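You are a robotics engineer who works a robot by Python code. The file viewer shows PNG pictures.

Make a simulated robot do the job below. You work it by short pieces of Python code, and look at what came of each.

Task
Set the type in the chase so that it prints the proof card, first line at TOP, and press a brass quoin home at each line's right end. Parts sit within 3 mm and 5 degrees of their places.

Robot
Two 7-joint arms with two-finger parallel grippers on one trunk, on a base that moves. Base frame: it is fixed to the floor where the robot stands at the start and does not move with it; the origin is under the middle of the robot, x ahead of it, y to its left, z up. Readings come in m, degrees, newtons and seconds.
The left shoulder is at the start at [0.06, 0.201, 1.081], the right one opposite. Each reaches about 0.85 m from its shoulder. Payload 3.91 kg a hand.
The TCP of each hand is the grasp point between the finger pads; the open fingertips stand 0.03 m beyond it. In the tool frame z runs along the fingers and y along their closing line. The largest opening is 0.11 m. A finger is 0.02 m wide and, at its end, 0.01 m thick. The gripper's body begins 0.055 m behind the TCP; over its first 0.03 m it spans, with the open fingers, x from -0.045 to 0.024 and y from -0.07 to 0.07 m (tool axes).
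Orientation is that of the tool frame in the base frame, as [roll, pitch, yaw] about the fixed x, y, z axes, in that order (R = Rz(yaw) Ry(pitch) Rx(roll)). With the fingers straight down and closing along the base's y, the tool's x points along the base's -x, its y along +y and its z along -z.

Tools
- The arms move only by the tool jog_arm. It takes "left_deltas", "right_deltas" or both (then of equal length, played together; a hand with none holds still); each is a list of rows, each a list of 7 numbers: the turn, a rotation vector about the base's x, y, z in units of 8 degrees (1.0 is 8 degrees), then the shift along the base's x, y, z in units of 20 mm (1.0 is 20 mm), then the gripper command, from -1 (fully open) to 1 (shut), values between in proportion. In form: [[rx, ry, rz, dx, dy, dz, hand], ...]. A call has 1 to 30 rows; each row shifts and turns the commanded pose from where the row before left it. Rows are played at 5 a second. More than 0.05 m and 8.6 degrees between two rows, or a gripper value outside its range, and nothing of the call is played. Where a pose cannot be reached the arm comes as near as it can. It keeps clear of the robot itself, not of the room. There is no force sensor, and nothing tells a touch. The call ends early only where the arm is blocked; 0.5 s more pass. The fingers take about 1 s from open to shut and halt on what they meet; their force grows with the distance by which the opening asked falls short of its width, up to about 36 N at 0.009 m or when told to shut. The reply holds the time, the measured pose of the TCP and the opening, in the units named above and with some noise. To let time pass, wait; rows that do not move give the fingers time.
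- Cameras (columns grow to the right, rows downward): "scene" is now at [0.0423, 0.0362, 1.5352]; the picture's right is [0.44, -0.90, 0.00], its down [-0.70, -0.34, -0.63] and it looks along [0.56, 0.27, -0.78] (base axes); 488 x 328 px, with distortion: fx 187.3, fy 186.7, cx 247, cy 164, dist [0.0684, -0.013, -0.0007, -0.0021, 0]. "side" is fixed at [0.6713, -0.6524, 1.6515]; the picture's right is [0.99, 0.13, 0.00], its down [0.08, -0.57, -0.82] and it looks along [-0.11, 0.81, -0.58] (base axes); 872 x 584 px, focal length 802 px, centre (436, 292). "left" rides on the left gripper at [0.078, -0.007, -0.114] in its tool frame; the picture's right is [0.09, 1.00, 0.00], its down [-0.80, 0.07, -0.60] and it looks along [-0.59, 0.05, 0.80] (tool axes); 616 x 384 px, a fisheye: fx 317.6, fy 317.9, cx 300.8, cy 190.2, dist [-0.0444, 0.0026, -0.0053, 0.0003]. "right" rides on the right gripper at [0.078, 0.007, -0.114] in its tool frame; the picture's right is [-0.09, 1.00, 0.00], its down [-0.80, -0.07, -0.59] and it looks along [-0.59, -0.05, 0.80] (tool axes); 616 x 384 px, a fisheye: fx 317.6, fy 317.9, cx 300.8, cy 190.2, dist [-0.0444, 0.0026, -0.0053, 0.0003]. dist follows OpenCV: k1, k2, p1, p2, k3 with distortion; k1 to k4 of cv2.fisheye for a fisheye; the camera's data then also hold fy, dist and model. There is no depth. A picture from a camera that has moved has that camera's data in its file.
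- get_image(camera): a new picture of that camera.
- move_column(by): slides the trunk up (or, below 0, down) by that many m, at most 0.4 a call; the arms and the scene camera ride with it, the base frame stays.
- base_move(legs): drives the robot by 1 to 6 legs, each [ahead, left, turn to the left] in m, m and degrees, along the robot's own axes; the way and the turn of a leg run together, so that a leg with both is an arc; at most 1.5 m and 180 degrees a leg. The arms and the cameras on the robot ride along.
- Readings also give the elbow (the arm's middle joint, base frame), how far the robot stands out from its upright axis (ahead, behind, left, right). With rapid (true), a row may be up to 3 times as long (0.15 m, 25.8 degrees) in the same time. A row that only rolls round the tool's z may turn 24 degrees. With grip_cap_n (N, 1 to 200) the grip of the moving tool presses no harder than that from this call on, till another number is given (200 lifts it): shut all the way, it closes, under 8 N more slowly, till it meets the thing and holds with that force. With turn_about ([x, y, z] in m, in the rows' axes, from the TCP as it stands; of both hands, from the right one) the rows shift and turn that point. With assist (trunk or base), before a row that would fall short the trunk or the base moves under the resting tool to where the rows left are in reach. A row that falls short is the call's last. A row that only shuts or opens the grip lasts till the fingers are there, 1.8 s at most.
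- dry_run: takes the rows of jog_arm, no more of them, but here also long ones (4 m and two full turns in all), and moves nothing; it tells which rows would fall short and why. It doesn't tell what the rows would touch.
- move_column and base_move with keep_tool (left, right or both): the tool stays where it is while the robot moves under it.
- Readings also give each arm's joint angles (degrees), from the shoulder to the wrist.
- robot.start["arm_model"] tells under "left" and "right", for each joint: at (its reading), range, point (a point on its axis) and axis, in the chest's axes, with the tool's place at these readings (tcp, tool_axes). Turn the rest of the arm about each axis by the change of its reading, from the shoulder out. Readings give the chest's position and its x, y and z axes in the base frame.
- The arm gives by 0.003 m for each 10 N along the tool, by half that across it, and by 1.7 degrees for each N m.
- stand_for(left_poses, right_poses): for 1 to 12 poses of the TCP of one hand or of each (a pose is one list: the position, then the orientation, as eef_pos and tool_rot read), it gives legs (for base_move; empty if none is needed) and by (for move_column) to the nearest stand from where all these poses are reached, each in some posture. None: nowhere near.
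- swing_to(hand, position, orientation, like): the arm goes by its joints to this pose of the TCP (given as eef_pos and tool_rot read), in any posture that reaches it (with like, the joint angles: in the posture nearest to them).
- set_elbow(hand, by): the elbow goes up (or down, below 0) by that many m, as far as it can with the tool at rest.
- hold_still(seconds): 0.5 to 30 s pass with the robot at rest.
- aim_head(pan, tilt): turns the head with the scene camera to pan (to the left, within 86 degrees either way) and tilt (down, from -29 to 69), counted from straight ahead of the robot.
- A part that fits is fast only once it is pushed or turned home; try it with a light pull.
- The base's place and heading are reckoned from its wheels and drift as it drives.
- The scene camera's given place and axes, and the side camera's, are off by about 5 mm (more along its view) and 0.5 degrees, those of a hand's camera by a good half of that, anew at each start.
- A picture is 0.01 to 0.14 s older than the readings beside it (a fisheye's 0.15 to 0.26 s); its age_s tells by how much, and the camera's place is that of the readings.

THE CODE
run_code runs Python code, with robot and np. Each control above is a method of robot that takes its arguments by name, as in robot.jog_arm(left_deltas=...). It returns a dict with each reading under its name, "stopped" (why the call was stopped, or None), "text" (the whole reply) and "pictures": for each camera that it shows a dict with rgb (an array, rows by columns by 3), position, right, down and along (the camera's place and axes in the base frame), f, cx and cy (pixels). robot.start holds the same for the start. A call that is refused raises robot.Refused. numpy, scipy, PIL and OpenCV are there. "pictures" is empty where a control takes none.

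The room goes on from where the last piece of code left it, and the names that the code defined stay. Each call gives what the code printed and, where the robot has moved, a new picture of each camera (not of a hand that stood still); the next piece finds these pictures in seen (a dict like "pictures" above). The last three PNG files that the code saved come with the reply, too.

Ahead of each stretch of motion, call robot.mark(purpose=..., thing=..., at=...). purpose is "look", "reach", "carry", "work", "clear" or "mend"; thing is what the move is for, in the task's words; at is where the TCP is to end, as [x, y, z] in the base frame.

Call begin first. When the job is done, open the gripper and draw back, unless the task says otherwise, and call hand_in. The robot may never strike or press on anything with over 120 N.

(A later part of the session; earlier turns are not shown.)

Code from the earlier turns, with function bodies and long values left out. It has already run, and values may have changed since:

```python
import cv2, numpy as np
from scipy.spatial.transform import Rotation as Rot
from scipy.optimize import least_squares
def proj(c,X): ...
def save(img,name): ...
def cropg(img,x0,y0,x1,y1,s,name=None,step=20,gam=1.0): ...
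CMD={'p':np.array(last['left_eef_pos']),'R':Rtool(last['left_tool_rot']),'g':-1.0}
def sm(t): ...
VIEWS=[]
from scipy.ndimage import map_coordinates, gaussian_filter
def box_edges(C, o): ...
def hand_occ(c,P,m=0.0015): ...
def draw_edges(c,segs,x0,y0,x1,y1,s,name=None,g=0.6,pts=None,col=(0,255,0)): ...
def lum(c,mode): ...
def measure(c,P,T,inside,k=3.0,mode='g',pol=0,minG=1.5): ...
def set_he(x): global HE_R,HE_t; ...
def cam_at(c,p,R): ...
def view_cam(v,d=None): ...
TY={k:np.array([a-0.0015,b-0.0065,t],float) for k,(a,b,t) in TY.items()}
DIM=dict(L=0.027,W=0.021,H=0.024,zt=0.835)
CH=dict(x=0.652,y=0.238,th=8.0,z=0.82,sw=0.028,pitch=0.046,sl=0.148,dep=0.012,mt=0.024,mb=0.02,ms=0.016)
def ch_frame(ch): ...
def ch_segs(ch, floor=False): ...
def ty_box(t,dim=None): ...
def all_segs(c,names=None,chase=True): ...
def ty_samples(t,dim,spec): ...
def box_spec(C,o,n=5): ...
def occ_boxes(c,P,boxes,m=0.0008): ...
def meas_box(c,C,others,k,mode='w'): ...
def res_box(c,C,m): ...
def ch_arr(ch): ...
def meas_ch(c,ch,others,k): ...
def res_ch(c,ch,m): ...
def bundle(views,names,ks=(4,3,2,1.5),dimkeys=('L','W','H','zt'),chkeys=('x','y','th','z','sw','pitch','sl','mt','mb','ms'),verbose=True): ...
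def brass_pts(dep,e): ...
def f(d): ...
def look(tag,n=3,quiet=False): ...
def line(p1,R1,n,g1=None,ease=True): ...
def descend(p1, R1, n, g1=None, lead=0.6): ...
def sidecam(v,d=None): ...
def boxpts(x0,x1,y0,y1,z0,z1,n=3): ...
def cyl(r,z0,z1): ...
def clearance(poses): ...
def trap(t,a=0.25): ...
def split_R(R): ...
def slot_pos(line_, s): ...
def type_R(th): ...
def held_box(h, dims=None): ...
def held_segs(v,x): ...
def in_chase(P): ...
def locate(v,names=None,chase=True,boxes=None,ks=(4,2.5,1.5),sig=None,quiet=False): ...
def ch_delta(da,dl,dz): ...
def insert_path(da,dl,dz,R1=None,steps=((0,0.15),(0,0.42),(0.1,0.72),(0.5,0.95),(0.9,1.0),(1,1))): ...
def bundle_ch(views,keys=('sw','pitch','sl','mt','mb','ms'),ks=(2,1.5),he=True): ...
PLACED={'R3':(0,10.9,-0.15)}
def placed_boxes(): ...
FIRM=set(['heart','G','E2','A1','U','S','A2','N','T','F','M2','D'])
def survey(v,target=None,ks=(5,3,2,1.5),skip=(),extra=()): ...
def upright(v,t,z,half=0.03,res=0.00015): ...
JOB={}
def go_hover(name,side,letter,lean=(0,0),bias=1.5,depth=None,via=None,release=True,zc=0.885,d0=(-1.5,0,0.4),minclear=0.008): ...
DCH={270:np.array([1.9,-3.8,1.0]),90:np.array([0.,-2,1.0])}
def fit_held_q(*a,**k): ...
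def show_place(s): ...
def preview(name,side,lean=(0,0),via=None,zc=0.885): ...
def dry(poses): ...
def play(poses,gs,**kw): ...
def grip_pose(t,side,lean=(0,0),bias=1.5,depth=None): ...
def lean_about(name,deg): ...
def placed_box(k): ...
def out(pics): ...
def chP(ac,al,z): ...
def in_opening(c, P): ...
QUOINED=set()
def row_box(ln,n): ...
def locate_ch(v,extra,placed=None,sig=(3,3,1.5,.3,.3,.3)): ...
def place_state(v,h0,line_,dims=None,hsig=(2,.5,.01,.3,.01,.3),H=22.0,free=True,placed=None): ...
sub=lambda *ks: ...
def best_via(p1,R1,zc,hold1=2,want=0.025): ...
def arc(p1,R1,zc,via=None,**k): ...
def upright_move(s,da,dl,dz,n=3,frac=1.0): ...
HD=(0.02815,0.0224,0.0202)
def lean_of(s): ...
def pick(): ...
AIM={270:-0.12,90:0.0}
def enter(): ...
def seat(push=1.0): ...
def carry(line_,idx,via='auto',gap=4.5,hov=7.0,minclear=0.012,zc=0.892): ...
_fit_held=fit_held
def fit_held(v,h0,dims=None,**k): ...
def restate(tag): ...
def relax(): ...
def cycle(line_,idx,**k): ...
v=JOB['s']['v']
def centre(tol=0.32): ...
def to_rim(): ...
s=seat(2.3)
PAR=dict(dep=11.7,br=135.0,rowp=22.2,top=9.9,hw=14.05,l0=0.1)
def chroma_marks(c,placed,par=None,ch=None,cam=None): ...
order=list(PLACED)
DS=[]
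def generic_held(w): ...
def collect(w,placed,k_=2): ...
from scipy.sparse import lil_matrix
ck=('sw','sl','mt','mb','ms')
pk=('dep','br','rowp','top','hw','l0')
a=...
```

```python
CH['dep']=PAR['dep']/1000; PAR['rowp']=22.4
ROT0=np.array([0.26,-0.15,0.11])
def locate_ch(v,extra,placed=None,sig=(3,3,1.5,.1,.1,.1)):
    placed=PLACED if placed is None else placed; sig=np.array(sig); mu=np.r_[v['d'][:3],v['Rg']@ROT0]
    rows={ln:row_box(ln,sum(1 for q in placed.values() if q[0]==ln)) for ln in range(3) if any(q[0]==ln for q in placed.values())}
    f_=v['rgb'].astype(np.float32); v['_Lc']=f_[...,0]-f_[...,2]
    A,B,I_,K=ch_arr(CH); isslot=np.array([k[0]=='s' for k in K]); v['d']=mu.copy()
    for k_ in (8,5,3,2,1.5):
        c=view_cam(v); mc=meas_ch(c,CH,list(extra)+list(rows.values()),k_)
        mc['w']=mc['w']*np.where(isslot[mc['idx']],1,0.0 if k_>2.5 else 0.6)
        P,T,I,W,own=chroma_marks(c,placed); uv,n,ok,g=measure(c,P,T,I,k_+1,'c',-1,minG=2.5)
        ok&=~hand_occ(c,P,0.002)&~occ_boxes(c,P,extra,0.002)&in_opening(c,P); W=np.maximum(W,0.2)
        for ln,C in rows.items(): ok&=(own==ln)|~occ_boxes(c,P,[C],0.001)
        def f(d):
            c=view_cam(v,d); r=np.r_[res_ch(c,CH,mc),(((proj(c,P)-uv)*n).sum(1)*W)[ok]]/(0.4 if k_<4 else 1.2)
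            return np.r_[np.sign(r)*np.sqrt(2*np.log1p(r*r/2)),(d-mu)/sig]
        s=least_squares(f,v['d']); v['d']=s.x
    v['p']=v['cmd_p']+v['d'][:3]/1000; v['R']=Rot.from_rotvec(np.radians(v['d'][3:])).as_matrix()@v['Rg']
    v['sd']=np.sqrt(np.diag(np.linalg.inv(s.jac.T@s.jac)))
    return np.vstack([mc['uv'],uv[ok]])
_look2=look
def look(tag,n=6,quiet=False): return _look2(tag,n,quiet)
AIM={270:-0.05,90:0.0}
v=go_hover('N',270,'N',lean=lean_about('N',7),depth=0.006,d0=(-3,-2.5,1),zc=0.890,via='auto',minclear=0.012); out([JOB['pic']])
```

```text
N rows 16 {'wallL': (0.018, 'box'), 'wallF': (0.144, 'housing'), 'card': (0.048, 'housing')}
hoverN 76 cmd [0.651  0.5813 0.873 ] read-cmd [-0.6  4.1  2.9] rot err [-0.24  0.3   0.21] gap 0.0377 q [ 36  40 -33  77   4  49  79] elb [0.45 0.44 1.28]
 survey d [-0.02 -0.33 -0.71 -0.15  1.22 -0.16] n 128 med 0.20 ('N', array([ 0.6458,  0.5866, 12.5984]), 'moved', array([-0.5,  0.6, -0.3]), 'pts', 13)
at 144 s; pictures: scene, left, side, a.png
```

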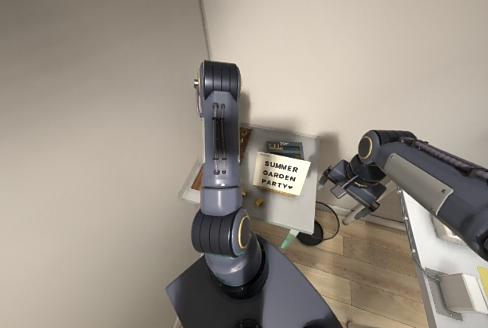

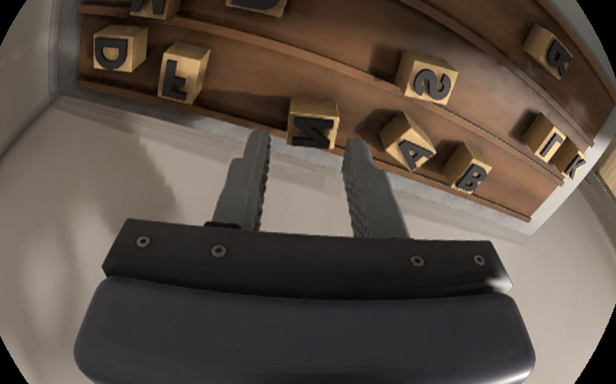

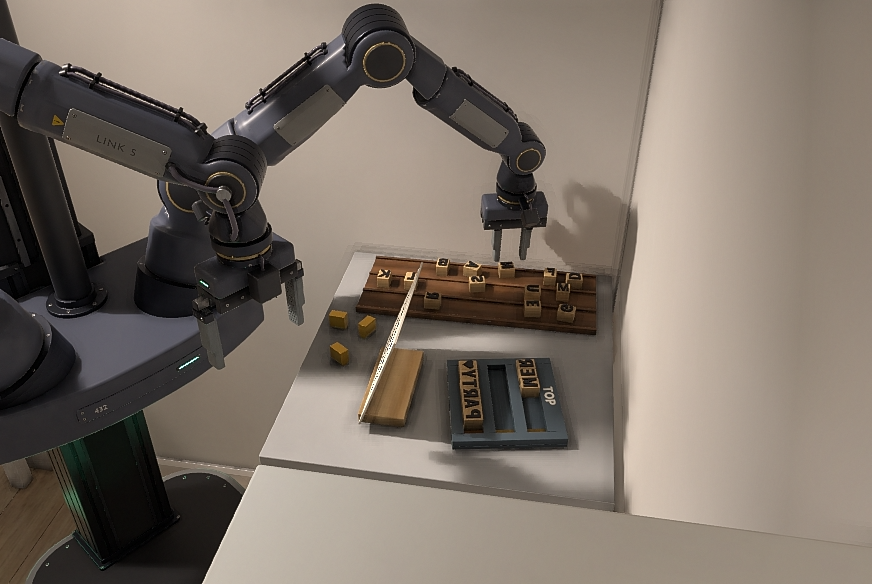

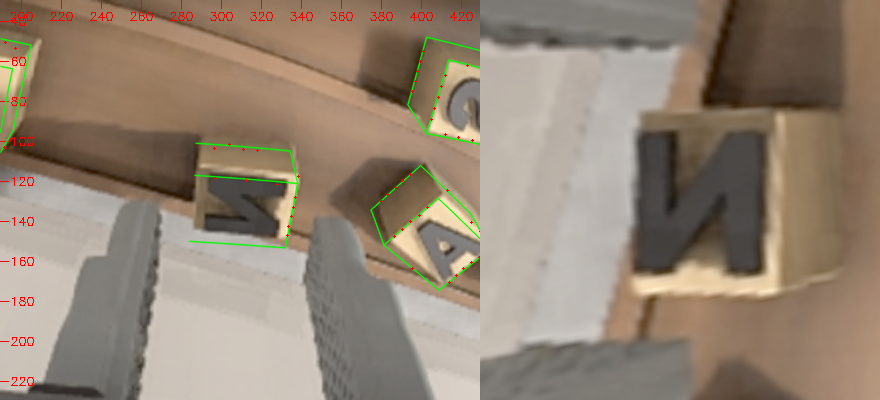

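```python
def survey(v,target=None,ks=(4,3,2,1.5),skip=(),extra=(),scan=True):
    names=[k for k in TY if np.linalg.norm(TY[k][:2]-v['cmd_p'][:2])<0.15 and k not in skip]
    ty0={k:TY[k].copy() for k in names}
    mu=np.r_[v['d'][:3],v['Rg']@ROT0*0.7,np.zeros(3*len(names))]
    sg=np.concatenate([[3,3,1.5,.15,.15,.15]]+[[.4,.4,.7] if k in FIRM else [.8,.8,1.5] for k in names])
    x=mu.copy()
    if scan:
        # coarse search: summed edge contrast of all block outlines
        c=view_cam(v,x[:6]); P=[];Q=[]
        BX={k:ty_box(t) for k,t in ty0.items()}
        for k,C in BX.items():
            for i,j,kind,sil in box_edges(C,c['position']):
                if sil and kind!='b' or kind=='t':
                    p=np.linspace(C[i],C[j],7)[1:-1]; ok=~hand_occ(c,p)&~occ_boxes(c,p,[BX[q] for q in BX if q!=k]+list(extra))
                    uv=proj(c,p); ok&=(uv[:,1]>8)&(np.hypot(uv[:,0]-300,uv[:,1]-190)<285)
                    t=proj(c,p+(C[j]-C[i])*0.01)-uv; t/=np.linalg.norm(t,axis=1,keepdims=True); n=np.c_[t[:,1],-t[:,0]]
                    n*=np.sign(((uv-proj(c,C.mean(0) if sil else C[:4].mean(0)))*n).sum(1))[:,None]
                    P.append(p[ok]);Q.append(n[ok])
        P=np.vstack(P);Q=np.vstack(Q); L=np.log(gaussian_filter(lum(v,'w'),0.8)+8); best=(-9,None)
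        if len(P)>10:
            for a in np.arange(-6,6.1,0.75):
                for b in np.arange(-6,6.1,0.75):
                    uv=proj(c,P-[a/1000,b/1000,0]); g=map_coordinates(L,(uv-1.3*Q).T[::-1],order=1)-map_coordinates(L,(uv+1.3*Q).T[::-1],order=1)
                    sc=np.clip(g,-0.3,0.5).mean()-0.0005*(a*a+b*b)
                    if sc>best[0]: best=(sc,a,b)
            x[:2]+=best[1:]
    cur=lambda x:{k:ty0[k]+x[6+3*i:9+3*i]/[1000,1000,1] for i,k in enumerate(names)}
    for k_ in ks:
        c=view_cam(v,x[:6]); BX={k:ty_box(t) for k,t in cur(x).items()}
        mb={k:meas_box(c,BX[k],[BX[q] for q in BX if q!=k]+list(extra),k_) for k in names}
        def f(x):
            c=view_cam(v,x[:6]); ty=cur(x)
            r=np.concatenate([res_box(c,ty_box(ty[k]),m) for k,m in mb.items()])/0.4
            return np.r_[np.sign(r)*np.sqrt(2*np.log1p(r*r/2)),(x-mu)/sg]
        s=least_squares(f,x,max_nfev=10); x=s.x
    v['d']=x[:6]; v['p']=v['cmd_p']+v['d'][:3]/1000; v['R']=Rot.from_rotvec(np.radians(v['d'][3:])).as_matrix()@v['Rg']
    ty=cur(x)
    if target:
        for k in names:
            if len(mb[k]['w'])>=18: TY[k]=ty[k]
        TY[target]=ty[target]
    n=len(s.fun)-len(x); med=np.median(np.abs(s.fun[:n]))*0.4 if n else 9
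    print(' survey d',v['d'].round(2),'n',n,'med %.2f'%med,(target,TY[target].round(4),'moved',((ty[target]-ty0[target])*[1000,1000,1]).round(1),'pts',len(mb[target]['w'])) if target else '')
    v['pts']=np.vstack([m['uv'] for m in mb.values()]); v['n']=n; v['med']=med
    return v
v=JOB['hv']; v['d']=np.r_[-3,-2.5,1,0,0,0.]; TY['N']=np.array([0.6463,0.586,12.9])
survey(v,'N'); survey(v,'N')
c=view_cam(v); draw_edges(c,all_segs(c,list(TY),False),60,0,600,220,3,'a.png',pts=v['pts']);
```

```text
survey d [-0.1  -0.29  3.5   0.21 -0.17 -0.02] n 189 med 0.18 ('N', array([ 0.6464,  0.5857, 12.4058]), 'moved', array([ 0.1, -0.3, -0.5]), 'pts', 16)
 survey d [-0.13 -0.37  3.75  0.2  -0.14 -0.04] n 187 med 0.18 ('N', array([ 0.6463,  0.5857, 12.0183]), 'moved', array([-0.1, -0. , -0.4]), 'pts', 15)
at 144 s; pictures: a.png
```

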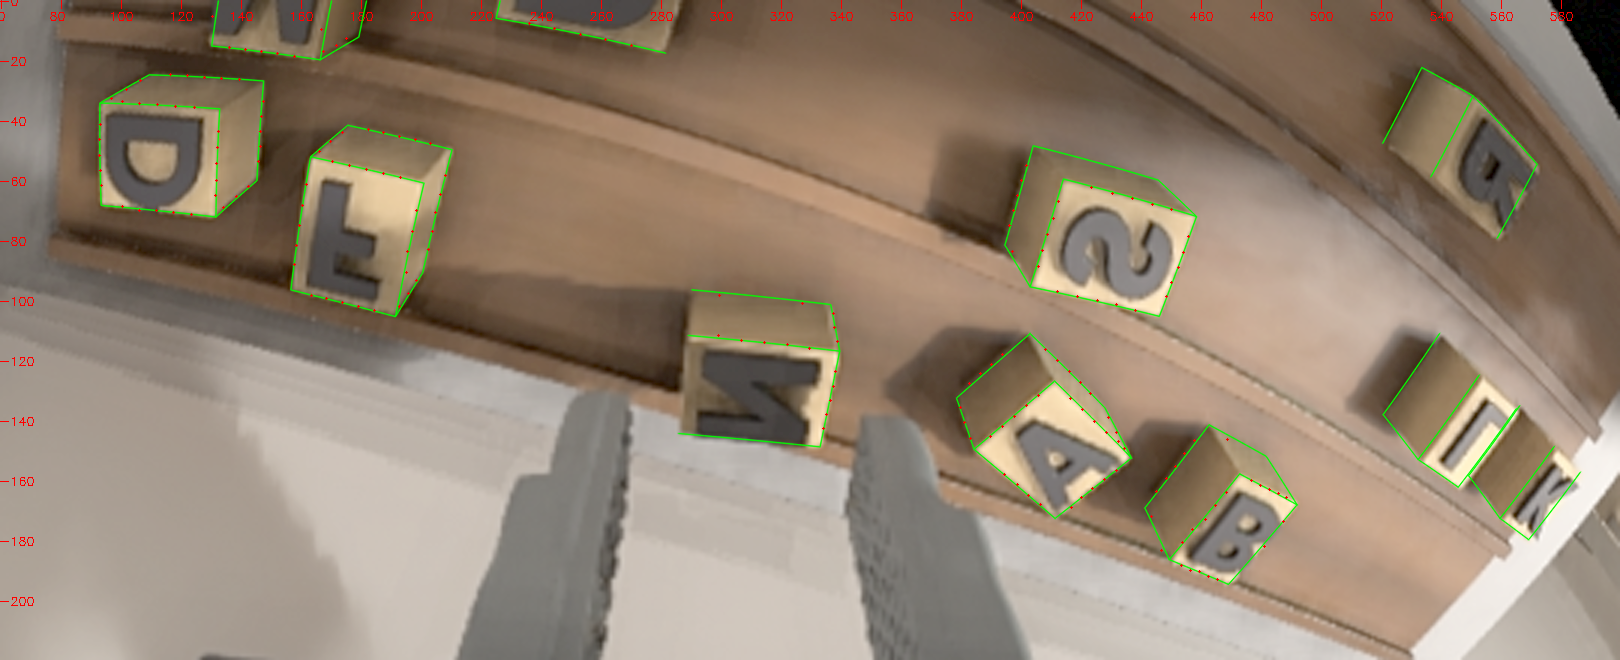

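```python
JOB['depth']=0.0055
DCH[270]=np.array([0.5,-4.3,-0.5])
pics=cycle(1,0)
v=go_hover('E2',90,'E',d0=(-0.5,-1.5,2),zc=0.890,via='auto',minclear=0.012); out(pics+[JOB['pic']])
```

```text
survey d [ 0.28 -1.36  1.54  0.16 -0.01 -0.1 ] n 172 med 0.19 
 gap 0.0272 type in tool [-5.17  0.15 26.84] [0.15 7.09 0.23]
 carry rows 14 {'wallL': (0.02, 'box'), 'wallF': (0.136, 'housing'), 'card': (0.069, 'housing')}
 overN: across 0.75 along 15.01 bottom 7.97 yaw 0.13 lean [ 0.1 -0. ] | d [ 1.4 -3.5  0.8  0.2 -0.1 -0.2] sd [0.1 0.2 0.2] n 158 | held [-5.1  0.4 26.8  7.1 28.1 22.4 19.9]
 rimN: across 0.22 along 14.55 bottom 0.34 yaw 0.12 lean [0.2 0. ] | d [ 1.6 -4.1 -0.4  0.2 -0.1 -0.3] sd [0.1 0.2 0.2] n 164 | held [-5.1  0.4 26.8  7.1 28.1 22.4 19.9]
 enterN: across -0.17 along 14.02 bottom -1.45 yaw 0.12 lean [0.2 0.1] | d [ 1.4 -3.6  0.5  0.2 -0.1 -0.3] sd [0.1 0.2 0.2] n 167 | held [-5.1  0.4 26.8  7.1 28.1 22.4 19.9]
 inN: across -0.11 along 10.79 bottom -10.80 yaw -0.03 lean [0.4 0.1] | d [ 1.4 -5.5 -1.1  0.2 -0.1 -0.3] sd [0.1 0.2 0.2] n 165 | held [-5.1  0.4 26.8  7.1 28.1 22.4 19.9]
E2 rows 9 {'wallL': (0.114, 'wrist'), 'wallF': (0.097, 'housing'), 'card': (0.069, 'housing')}
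hoverE2 82 cmd [0.6982 0.4698 0.8725] read-cmd [-1.1  4.  -0.6] rot err [0.37 0.22 0.46] gap 0.0378 q [ 29  44 -28  73   7  52  82] elb [0.46 0.41 1.27]
 survey d [-0.97 -1.93  0.8   0.11 -0.19 -0.09] n 102 med 0.16 ('E2', array([  0.6977,   0.469 , 185.8032]), 'moved', array([ 0.1, -0.3, -0.1]), 'pts', 31)
at 155 s; pictures: scene, left, side, a.png
```

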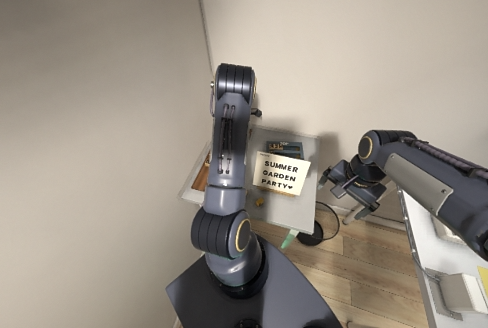

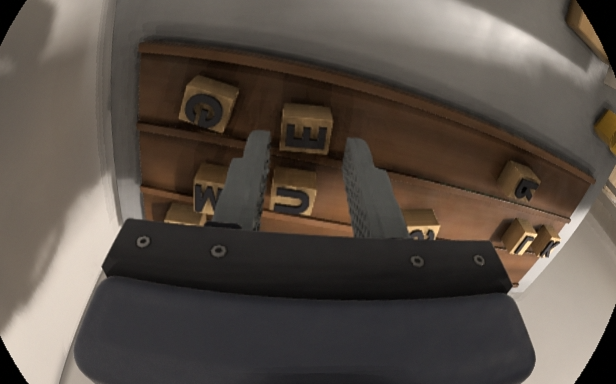

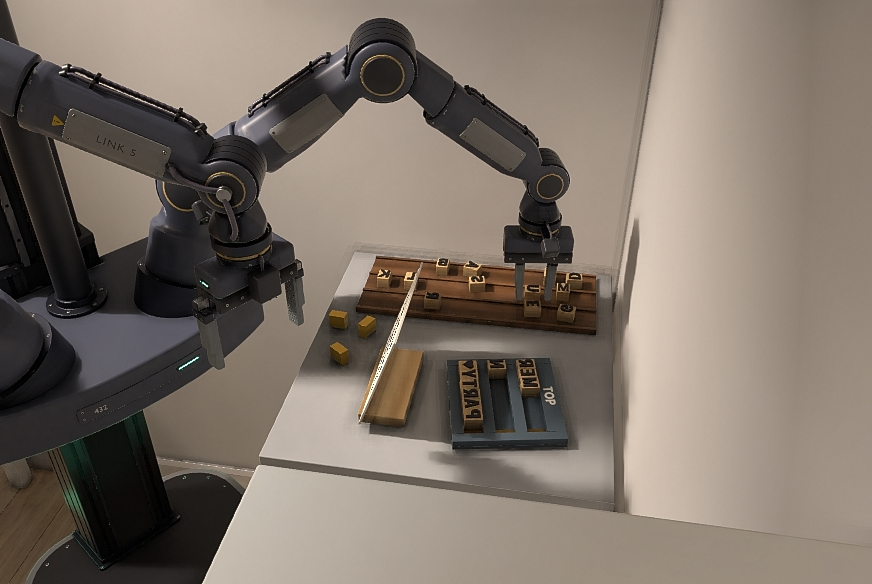

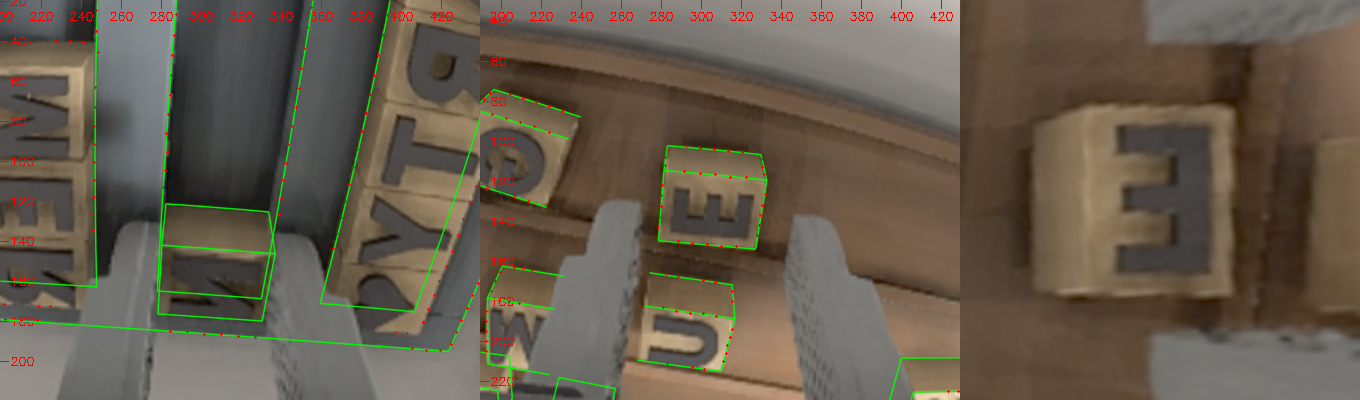

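```python
DCH[90]=np.array([-0.5,0.3,-1.0])
pics=cycle(1,1)
v=go_hover('D',270,'D',lean=lean_about('D',4),depth=0.006,d0=(-0.5,-1.5,1.5),zc=0.890,via='auto',minclear=0.012); out(pics+[JOB['pic']])
```

```text
survey d [-0.34 -2.78  0.48  0.14 -0.25 -0.  ] n 58 med 0.11 
 gap 0.0269 type in tool [-1.65  0.68 27.89] [-0.28  0.32 -0.28]
 carry rows 29 {'wallL': (0.114, 'wrist'), 'wallF': (0.097, 'housing'), 'card': (0.047, 'cam')}
 overE2: across -0.80 along 37.89 bottom 8.81 yaw 0.02 lean [-0.7  0.2] | d [-1.   0.6  0.7 -0.2  0.2 -0.2] sd [0.2 0.1 0.3] n 149 | held [-1.7  0.2 27.4  0.3 28.2 22.5 20. ]
 rimE2: across 0.84 along 36.96 bottom 2.91 yaw 0.04 lean [-0.7  0.3] | d [-0.   0.   2.1 -0.2  0.2 -0.1] sd [0.1 0.1 0.4] n 138 | held [-1.7  0.2 27.4  0.3 28.2 22.5 20. ]
 rimE2: across 0.29 along 36.33 bottom 0.50 yaw 0.01 lean [-0.7  0.2] | d [ 0.   0.6  1.6 -0.2  0.2 -0.2] sd [0.1 0.1 0.3] n 138 | held [-1.7  0.2 27.4  0.3 28.2 22.5 20. ]
 enterE2: across -0.47 along 36.16 bottom -2.41 yaw 0.02 lean [-0.7  0.3] | d [-0.5  0.7  1.5 -0.2  0.2 -0.2] sd [0.1 0.1 0.3] n 144 | held [-1.7  0.2 27.4  0.3 28.2 22.5 20. ]
 inE2: across -0.51 along 33.47 bottom -10.28 yaw -0.02 lean [-0.6  0.3] | d [-0.5 -1.4  0.5 -0.2  0.3 -0.1] sd [0.1 0.1 0.3] n 138 | held [-1.7  0.2 27.4  0.3 28.2 22.5 20. ]
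D rows 28 {'wallL': (0.032, 'wrist'), 'wallF': (0.026, 'housing'), 'card': (0.071, 'housing')}
hoverD 89 cmd [0.7734 0.5606 0.8728] read-cmd [2.  3.7 0.7] rot err [-0.08 -0.04  0.03] gap 0.0378 q [ 44  58 -24  37   5  70  75] elb [0.49 0.45 1.18]
 survey d [ 2.89  0.38  2.25  0.12 -0.19 -0.05] n 112 med 0.13 ('D', array([0.7724, 0.5648, 2.7584]), 'moved', array([-0.2, -0.1, -0.2]), 'pts', 27)
at 173 s; pictures: scene, left, side, a.png
```

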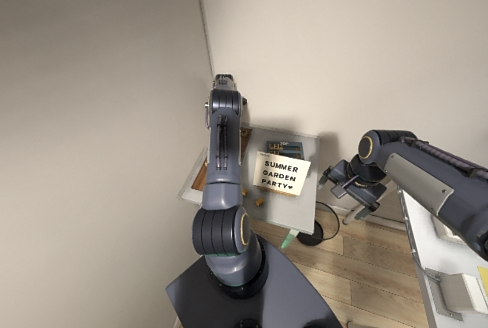

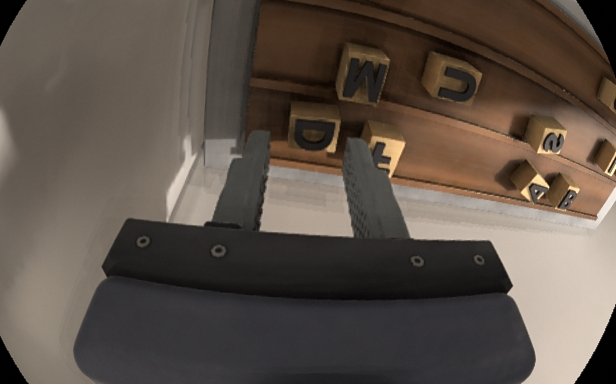

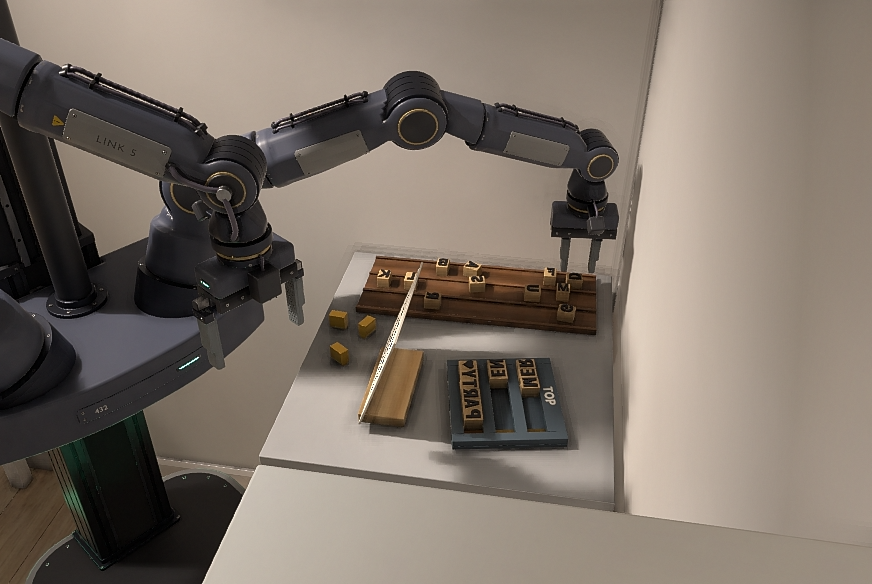

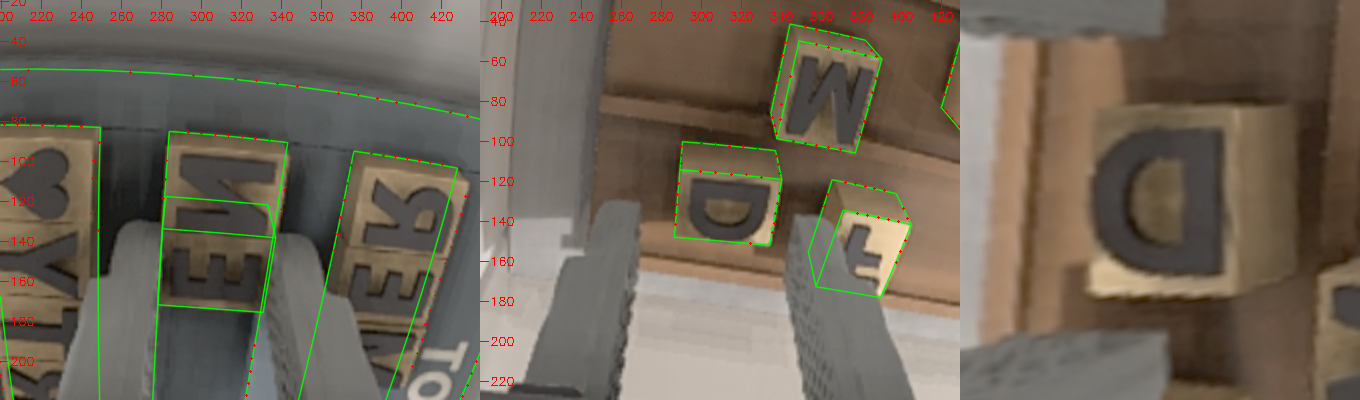

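```python
pics=cycle(1,2)
v=go_hover('R2',270,'R',d0=(-3,-2,1.5),zc=0.890,via='auto',minclear=0.012); out(pics+[JOB['pic']])
```

```text
survey d [ 1.62  0.01 -0.52  0.14 -0.25 -0.09] n 81 med 0.15 
 gap 0.0269 type in tool [-4.4  -1.24 25.67] [-0.09  4.    0.14]
 carry rows 15 {'wallL': (0.034, 'box'), 'wallF': (0.03, 'housing'), 'card': (0.077, 'housing')}
 overD: across -0.87 along 59.95 bottom 7.40 yaw 0.49 lean [ 0.2 -0.5] | d [ 0.4 -3.2  1.1  0.3 -0.1 -0.1] sd [0.1 0.2 0.1] n 178 | held [-4.   0.2 25.1  4.  28.2 22.6 20. ]
 rimD: across 0.72 along 57.85 bottom -0.26 yaw -0.10 lean [ 0.2 -0.4] | d [ 1.1 -2.7 -0.8  0.2 -0.1 -0.1] sd [0.1 0.2 0.1] n 175 | held [-4.   0.2 25.1  4.  28.2 22.6 20. ]
 rimD: across 0.71 along 57.79 bottom -0.33 yaw -0.07 lean [ 0.2 -0.4] | d [ 1.7 -2.5 -0.9  0.2 -0.1 -0.1] sd [0.1 0.2 0.1] n 174 | held [-4.   0.2 25.1  4.  28.2 22.6 20. ]
 rimD: across 0.71 along 57.91 bottom -0.40 yaw -0.13 lean [ 0.2 -0.4] | d [ 2.6 -2.5 -0.9  0.2 -0.1 -0. ] sd [0.1 0.2 0.1] n 180 | held [-4.   0.2 25.1  4.  28.2 22.6 20. ]
 rimD: across 0.05 along 58.22 bottom -0.54 yaw -0.14 lean [ 0.3 -0.4] | d [ 2.8 -2.8 -1.1  0.2 -0.1 -0.1] sd [0.1 0.2 0.1] n 176 | held [-4.   0.2 25.1  4.  28.2 22.6 20. ]
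 enterD: across -0.35 along 58.32 bottom -0.77 yaw -0.09 lean [ 0.5 -0.4] | d [ 2.2 -3.   0.6  0.3 -0.1 -0.1] sd [0.1 0.2 0.1] n 185 | held [-4.   0.2 25.1  4.  28.2 22.6 20. ]
 enterD: across -0.29 along 58.55 bottom -1.13 yaw -0.09 lean [ 0.4 -0.4] | d [ 2.  -3.3  1.   0.2 -0.2 -0.1] sd [0.1 0.2 0.1] n 168 | held [-4.   0.2 25.1  4.  28.2 22.6 20. ]
 enterD: across -0.32 along 58.82 bottom -2.02 yaw -0.10 lean [ 0.4 -0.4] | d [ 1.8 -3.6  0.9  0.2 -0.1 -0.1] sd [0.1 0.2 0.1] n 169 | held [-4.   0.2 25.1  4.  28.2 22.6 20. ]
 inD: across -0.34 along 54.79 bottom -8.84 yaw -0.07 lean [ 0.2 -0.2] | d [ 2.  -4.9  0.9  0.2 -0.1 -0.1] sd [0.1 0.3 0.1] n 163 | held [-4.   0.2 25.1  4.  28.2 22.6 20. ]
R2 rows 12 {'wallL': (0.123, 'wrist'), 'wallF': (0.132, 'housing'), 'card': (0.013, 'cam')}
hoverR2 100 cmd [0.5242 0.4689 0.873 ] read-cmd [0.8 3.7 2.2] rot err [ 0.01 -0.24  0.38] gap 0.0379 q [ 26  23 -29 114  -3  29  77] elb [0.37 0.44 1.35]
 survey d [-0.09 -0.77  2.22  0.12 -0.18 -0.05] n 60 med 0.14 ('R2', array([ 0.5211,  0.471 , -0.7016]), 'moved', array([-0.1,  0.2, -0.6]), 'pts', 21)
at 186 s; pictures: scene, left, side, a.png
```

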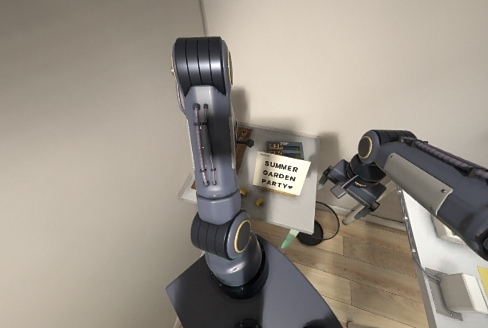

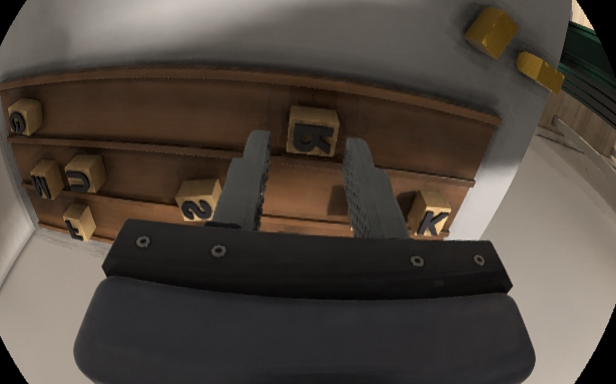

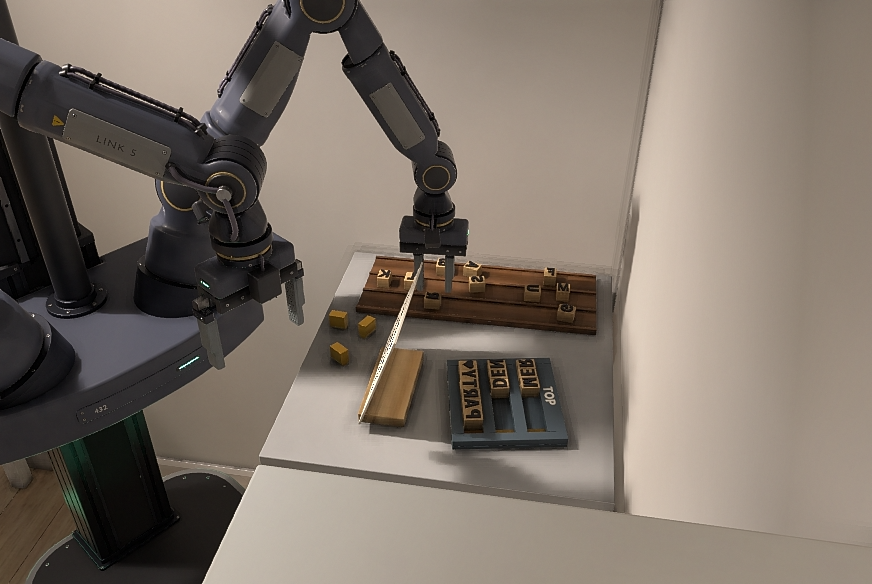

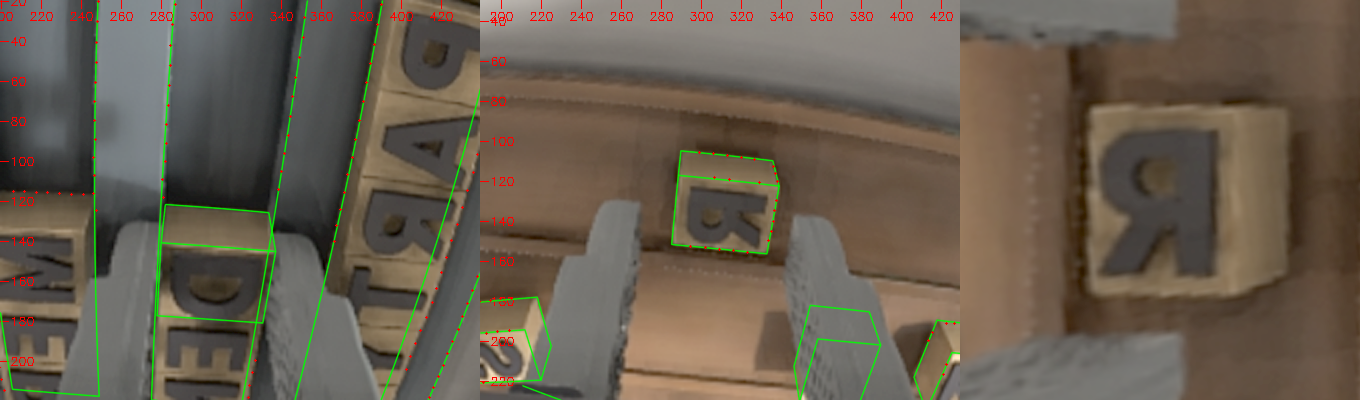

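```python
def to_rim():
    s=JOB['s']; aim=AIM[JOB['side']]
    p1,R1=upright_move(s,aim-s['across']-{0:0.2,1:0.5,2:0}[JOB['line']],JOB['start']+2.6-s['along'],1.8-s['h'],frac=1.0 if lean_of(s)>1.2 else 0)
    play(*descend(p1,R1,3)); restate('rim'); centre()
def enter():
    s=JOB['s']; aim=AIM[JOB['side']]
    play(*line(CMD['p']+ch_delta(0.5*(aim-s['across']),0,-3.2-s['h']),CMD['R'],2,ease=False)); s=restate('enter')
    for i in range(3):
        if s['h']<-1.3 and abs(s['across'])<0.65: return
        da=aim-s['across']; da=np.sign(da)*max(abs(da)*1.2,0.3) if abs(da)>0.3 else 0
        play(*line(CMD['p']+ch_delta(da,0,-1.2 if abs(s['across'])<0.45 else 0),CMD['R'],1)); s=restate('enter')
    if not(s['h']<-1.3 and abs(s['across'])<0.65): JOB['pics'].append(show_place(s)); out(JOB['pics']); raise RuntimeError('has not entered')
pics=cycle(1,3,minclear=0.011)
v=go_hover('A2',270,'A',lean=lean_about('A2',5),depth=0.006,d0=(-1,-0.5,2),zc=0.890,via='auto',minclear=0.012); out(pics+[JOB['pic']])
```

```text
survey d [-0.89 -1.35  2.16  0.11 -0.21 -0.03] n 33 med 0.14 
 gap 0.0269 type in tool [-4.42 -0.73 28.15] [-0.09  0.16 -0.27]
 carry rows 13 {'wallL': (0.124, 'wrist'), 'wallF': (0.126, 'housing'), 'card': (0.014, 'housing')}
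 overR2: across 0.91 along 81.27 bottom 6.26 yaw 0.02 lean [-0.  0.] | d [ 1.2 -2.1  0.5  0.2 -0.1 -0.1] sd [0.1 0.1 0.2] n 166 | held [-4.4  0.2 28.   0.2 28.1 22.4 20.2]
 rimR2: across -0.56 along 80.98 bottom 2.04 yaw -0.01 lean [0. 0.] | d [ 1.3 -2.7  0.8  0.2 -0.1 -0. ] sd [0.1 0.1 0.2] n 168 | held [-4.4  0.2 28.   0.2 28.1 22.4 20.2]
 rimR2: across -0.31 along 81.10 bottom 0.71 yaw -0.04 lean [-0.  0.] | d [ 1.1 -2.8  0.5  0.2 -0.1 -0.2] sd [0.1 0.1 0.2] n 167 | held [-4.4  0.2 28.   0.2 28.1 22.4 20.2]
 enterR2: across -0.22 along 81.80 bottom -3.04 yaw -0.02 lean [-0.1  0. ] | d [ 1.2 -3.5  0.7  0.2 -0.2 -0.1] sd [0.1 0.1 0.1] n 164 | held [-4.4  0.2 28.   0.2 28.1 22.4 20.2]
 inR2: across 0.32 along 76.91 bottom -9.86 yaw 0.02 lean [0.  0.1] | d [ 1.8 -4.8  0.   0.2 -0.1 -0.3] sd [0.1 0.1 0.1] n 175 | held [-4.4  0.2 28.   0.2 28.1 22.4 20.2]
A2 rows 14 {'wallL': (0.027, 'box'), 'wallF': (0.128, 'housing'), 'card': (0.043, 'housing')}
hoverA2 107 cmd [0.5812 0.5727 0.8722] read-cmd [0.3 3.5 2.6] rot err [-0.04  0.2   0.17] gap 0.0377 q [ 43  28 -23  97  -4  35  48] elb [0.4  0.47 1.32]
 survey d [-1.82 -1.65  4.49  0.05 -0.17 -0.06] n 178 med 0.13 ('A2', array([  0.5825,   0.5782, -20.7031]), 'moved', array([0.1, 0.1, 0.3]), 'pts', 29)
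at 199 s; pictures: scene, left, side, a.png
```

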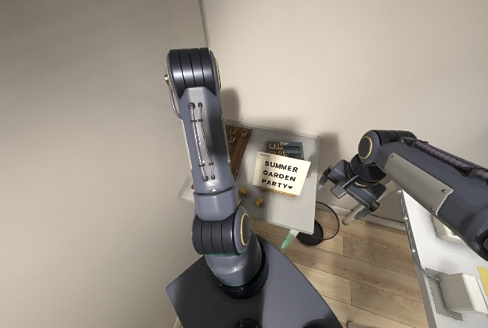

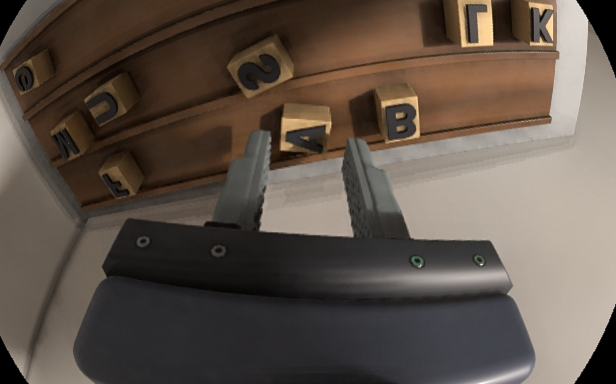

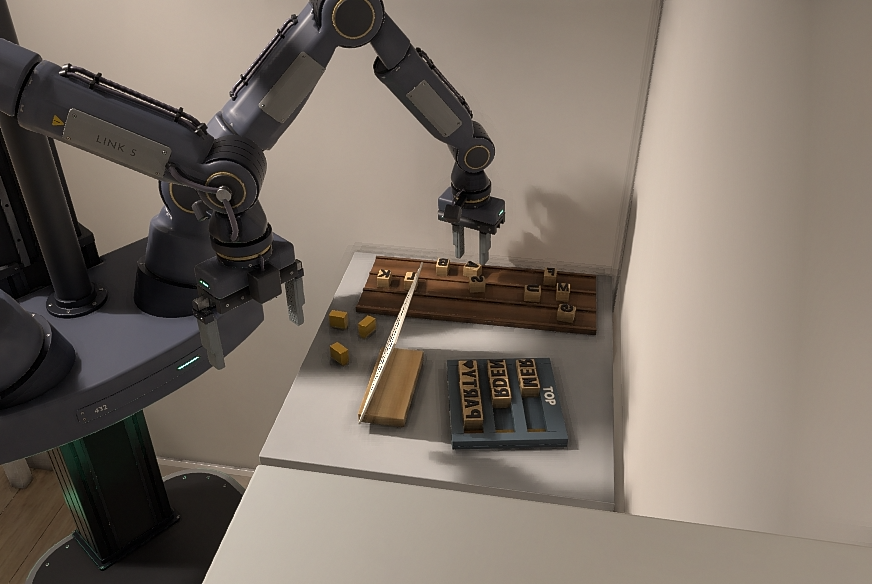

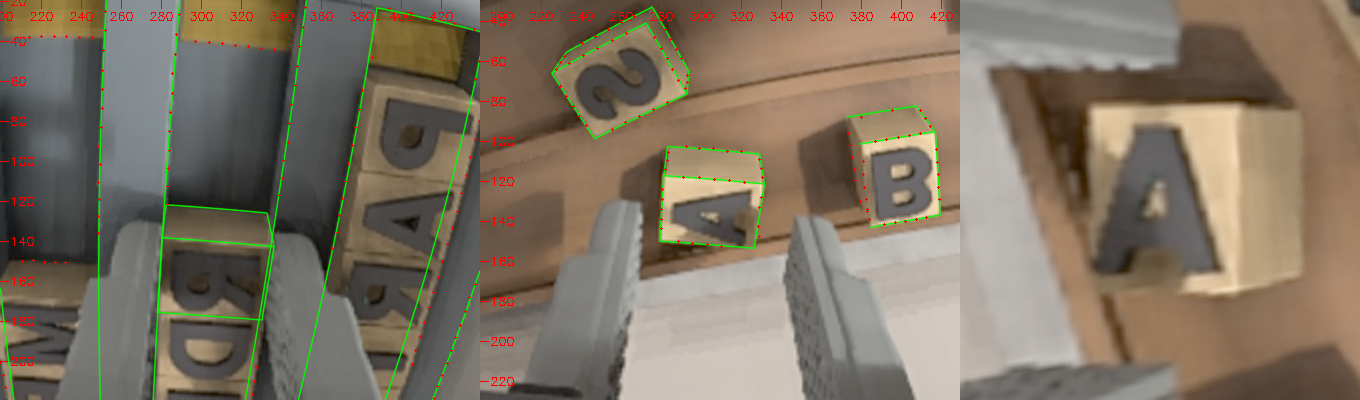

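```python
JOB['depth']=0.0055
pics=cycle(1,4)
v=go_hover('G',270,'G',d0=(0,-1.5,1.5),zc=0.890,via='auto',minclear=0.012); out(pics+[JOB['pic']])
tags=[w['tag'] for w in VIEWS]
ims=[upright(VIEWS[tags.index(t)],TY['S'],DIM['zt']+0.002,0.018,0.00009) for t in ('graspR3','hoverA1','hoverN','hoverA2')]
save(np.hstack(ims),'b.png')
```

```text
survey d [-2.03 -2.27  2.48  0.02 -0.11 -0.09] n 145 med 0.15 
 gap 0.0271 type in tool [-4.73 -0.03 26.96] [ 0.11  4.99 -0.07]
 carry rows 17 {'wallL': (0.026, 'box'), 'wallF': (0.12, 'housing'), 'card': (0.046, 'housing')}
 overA2: across 1.24 along 105.87 bottom 9.36 yaw 0.18 lean [-0.  -0.5] | d [ 2.6 -3.   2.5  0.2 -0.1 -0. ] sd [0.1 0.1 0.2] n 170 | held [-4.3  0.2 26.1  5.  28.2 22.7 20. ]
 rimA2: across -0.62 along 103.25 bottom -0.83 yaw 0.17 lean [ 0.1 -0.3] | d [ 2.5 -3.6 -0.1  0.2 -0.1 -0.1] sd [0.1 0.1 0.1] n 174 | held [-4.3  0.2 26.1  5.  28.2 22.7 20. ]
 rimA2: across -0.38 along 103.38 bottom -0.89 yaw 0.19 lean [ 0.1 -0.4] | d [ 2.4 -3.8 -0.2  0.2 -0.2 -0.1] sd [0.1 0.1 0.1] n 180 | held [-4.3  0.2 26.1  5.  28.2 22.7 20. ]
 rimA2: across -0.23 along 103.48 bottom -2.02 yaw 0.18 lean [ 0.  -0.4] | d [ 2.2 -4.  -1.3  0.2 -0.1 -0.1] sd [0.1 0.1 0.1] n 172 | held [-4.3  0.2 26.1  5.  28.2 22.7 20. ]
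 enterA2: across 0.18 along 103.98 bottom -2.59 yaw 0.22 lean [ 0.  -0.3] | d [ 2.6 -4.3 -0.7  0.2 -0.1 -0.1] sd [0.1 0.1 0.1] n 177 | held [-4.3  0.2 26.1  5.  28.2 22.7 20. ]
 inA2: across -0.27 along 98.93 bottom -9.92 yaw 0.13 lean [ 0.3 -0.2] | d [ 2.2 -5.5 -1.4  0.2 -0.1 -0.1] sd [0.1 0.1 0.1] n 178 | held [-4.3  0.2 26.1  5.  28.2 22.7 20. ]
G rows 12 {'wallL': (0.121, 'wrist'), 'wallF': (0.039, 'housing'), 'card': (0.085, 'housing')}
hoverG 115 cmd [0.7558 0.4605 0.873 ] read-cmd [-0.2  4.5  2.3] rot err [ 0.07 -0.04 -0.02] gap 0.0379 q [ 34  51 -20  54   2  62  70] elb [0.48 0.42 1.23]
 survey d [ 0.03  0.13  2.97  0.09 -0.18 -0.09] n 71 med 0.16 ('G', array([  0.7566,   0.4628, -10.8901]), 'moved', array([ 0.1,  0. , -0.3]), 'pts', 31)
at 212 s; pictures: scene, left, side, a.png, b.png
```

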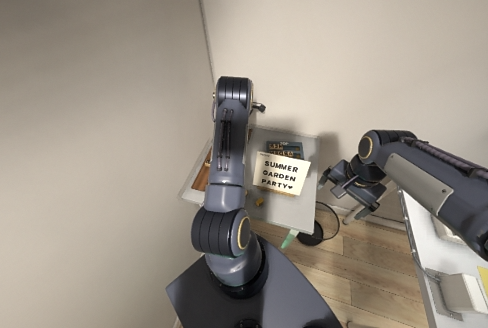

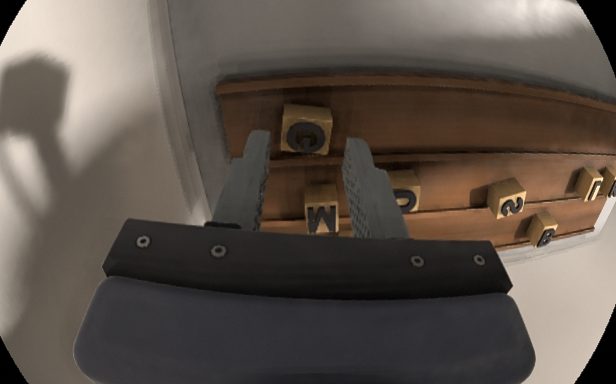

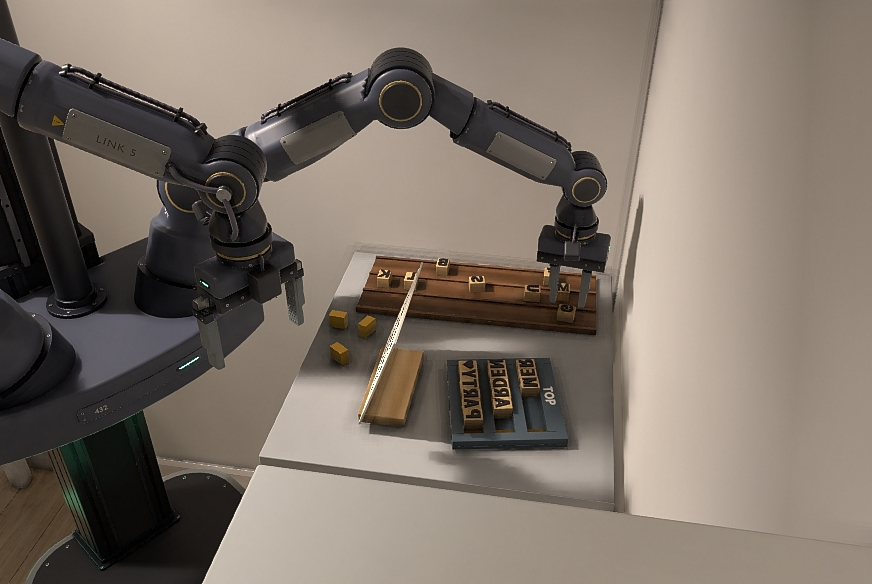

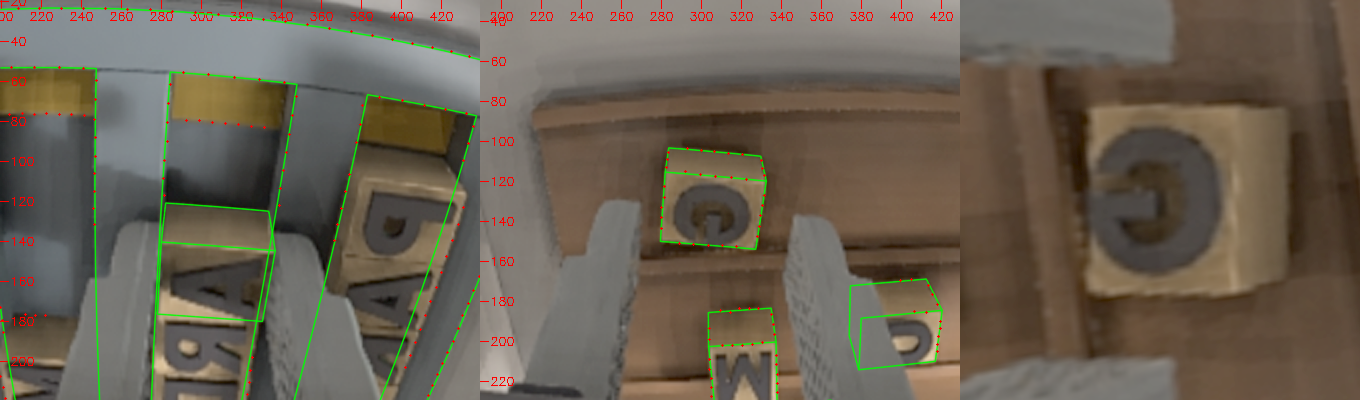

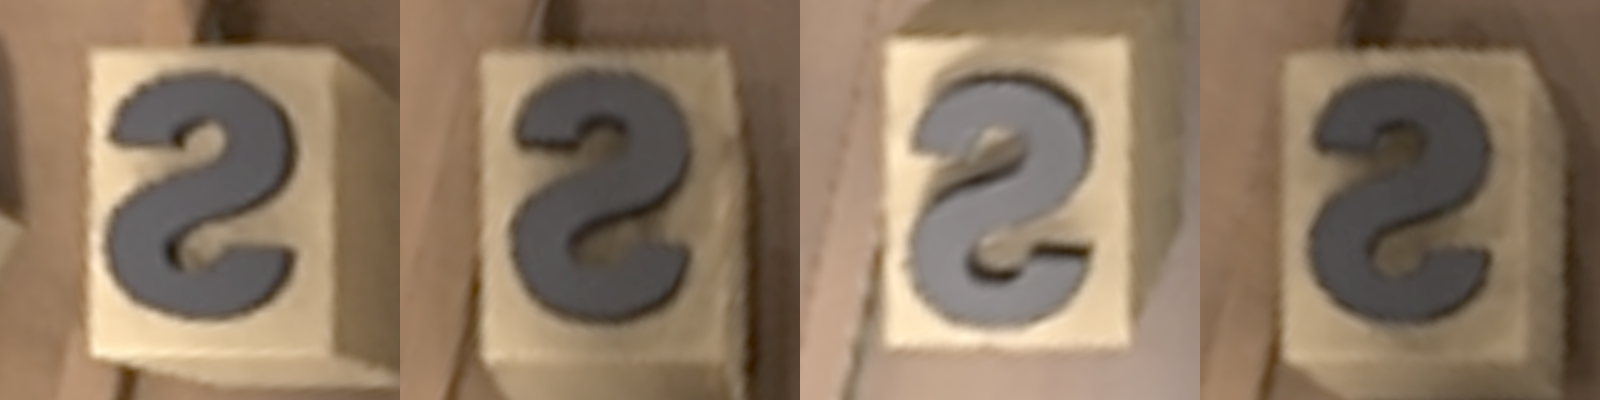

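```python
JOB['depth']=0.0058
_c2=carry
def carry(line_,idx,**k):
    s=_c2(line_,idx,**k); JOB['al']=11.0+22.05*idx+(0.4 if JOB['side']==90 else 0); return s
pics=cycle(1,5,gap=4.0)
v=go_hover('M2',90,'M',d0=(-1,0,1.5),zc=0.890,via='auto',minclear=0.012); out(pics+[JOB['pic']])
```

```text
survey d [ 1.08 -2.49  0.84  0.06 -0.21 -0.09] n 19 med 0.11 
 gap 0.0267 type in tool [-6.16  1.54 26.49] [-0.09  0.27  0.31]
 carry rows 14 {'wallL': (0.123, 'wrist'), 'wallF': (0.039, 'housing'), 'card': (0.088, 'housing')}
 overG: across -0.34 along 126.84 bottom 4.93 yaw -0.02 lean [ 0.7 -0.3] | d [ 2.5 -4.6  0.8  0.2 -0.2 -0.1] sd [0.1 0.1 0.2] n 133 | held [-6.9  0.4 26.5  0.3 28.1 22.8 20.5]
 rimG: across -0.64 along 124.79 bottom 1.07 yaw -0.03 lean [ 0.7 -0.3] | d [ 2.3 -4.7  0.1  0.2 -0.2 -0.1] sd [0.1 0.1 0.2] n 134 | held [-6.9  0.4 26.5  0.3 28.1 22.8 20.5]
 rimG: across -0.96 along 125.20 bottom 0.39 yaw 0.01 lean [ 0.8 -0.4] | d [ 1.6 -5.2 -0.6  0.2 -0.2 -0.1] sd [0.1 0.1 0.2] n 134 | held [-6.9  0.4 26.5  0.3 28.1 22.8 20.5]
 rimG: across -0.52 along 124.56 bottom -0.62 yaw -0.01 lean [ 0.7 -0.4] | d [ 1.  -4.7 -1.6  0.2 -0.2 -0.1] sd [0.1 0.1 0.2] n 128 | held [-6.9  0.4 26.5  0.3 28.1 22.8 20.5]
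 rimG: across 0.36 along 123.55 bottom -0.81 yaw -0.04 lean [ 0.7 -0.4] | d [ 1.2 -3.6 -1.8  0.2 -0.2 -0.2] sd [0.1 0.1 0.2] n 127 | held [-6.9  0.4 26.5  0.3 28.1 22.8 20.5]
 rimG: across 0.60 along 123.69 bottom 0.10 yaw -0.02 lean [ 0.7 -0.4] | d [ 1.9 -3.6 -0.9  0.2 -0.2 -0.1] sd [0.1 0.1 0.2] n 134 | held [-6.9  0.4 26.5  0.3 28.1 22.8 20.5]
 rimG: across 0.61 along 123.70 bottom 0.08 yaw -0.03 lean [ 0.7 -0.4] | d [ 2.6 -3.5 -0.9  0.2 -0.2 -0.1] sd [0.1 0.1 0.2] n 132 | held [-6.9  0.4 26.5  0.3 28.1 22.8 20.5]
Traceback (most recent call last):
  File "code68", line 6, in <module>
    pics=cycle(1,5,gap=4.0)
  File "code57", line 18, in cycle
    pick(); carry(line_,idx,**k); to_rim(); JOB['rim_d']=JOB['s']['v']['d'].copy(); s=seat(2.3); out(JOB['pics'])
                                  ~~~~~~^^
  File "code66", line 5, in to_rim
    play(*descend(p1,R1,3)); restate('rim'); centre()
                                             ~~~~~~^^
  File "code59", line 8, in centre
    assert abs(s['across']-aim)<=0.42 and abs(s['yaw'])<1 and lean_of(s)<2.2
           ^^^^^^^^^^^^^^^^^^^^^^^^^^^^^^^^^^^^^^^^^^^^^^^^^^^^^^^^^^^^^^^^^
AssertionError
at 220 s; pictures: scene, left, side
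```

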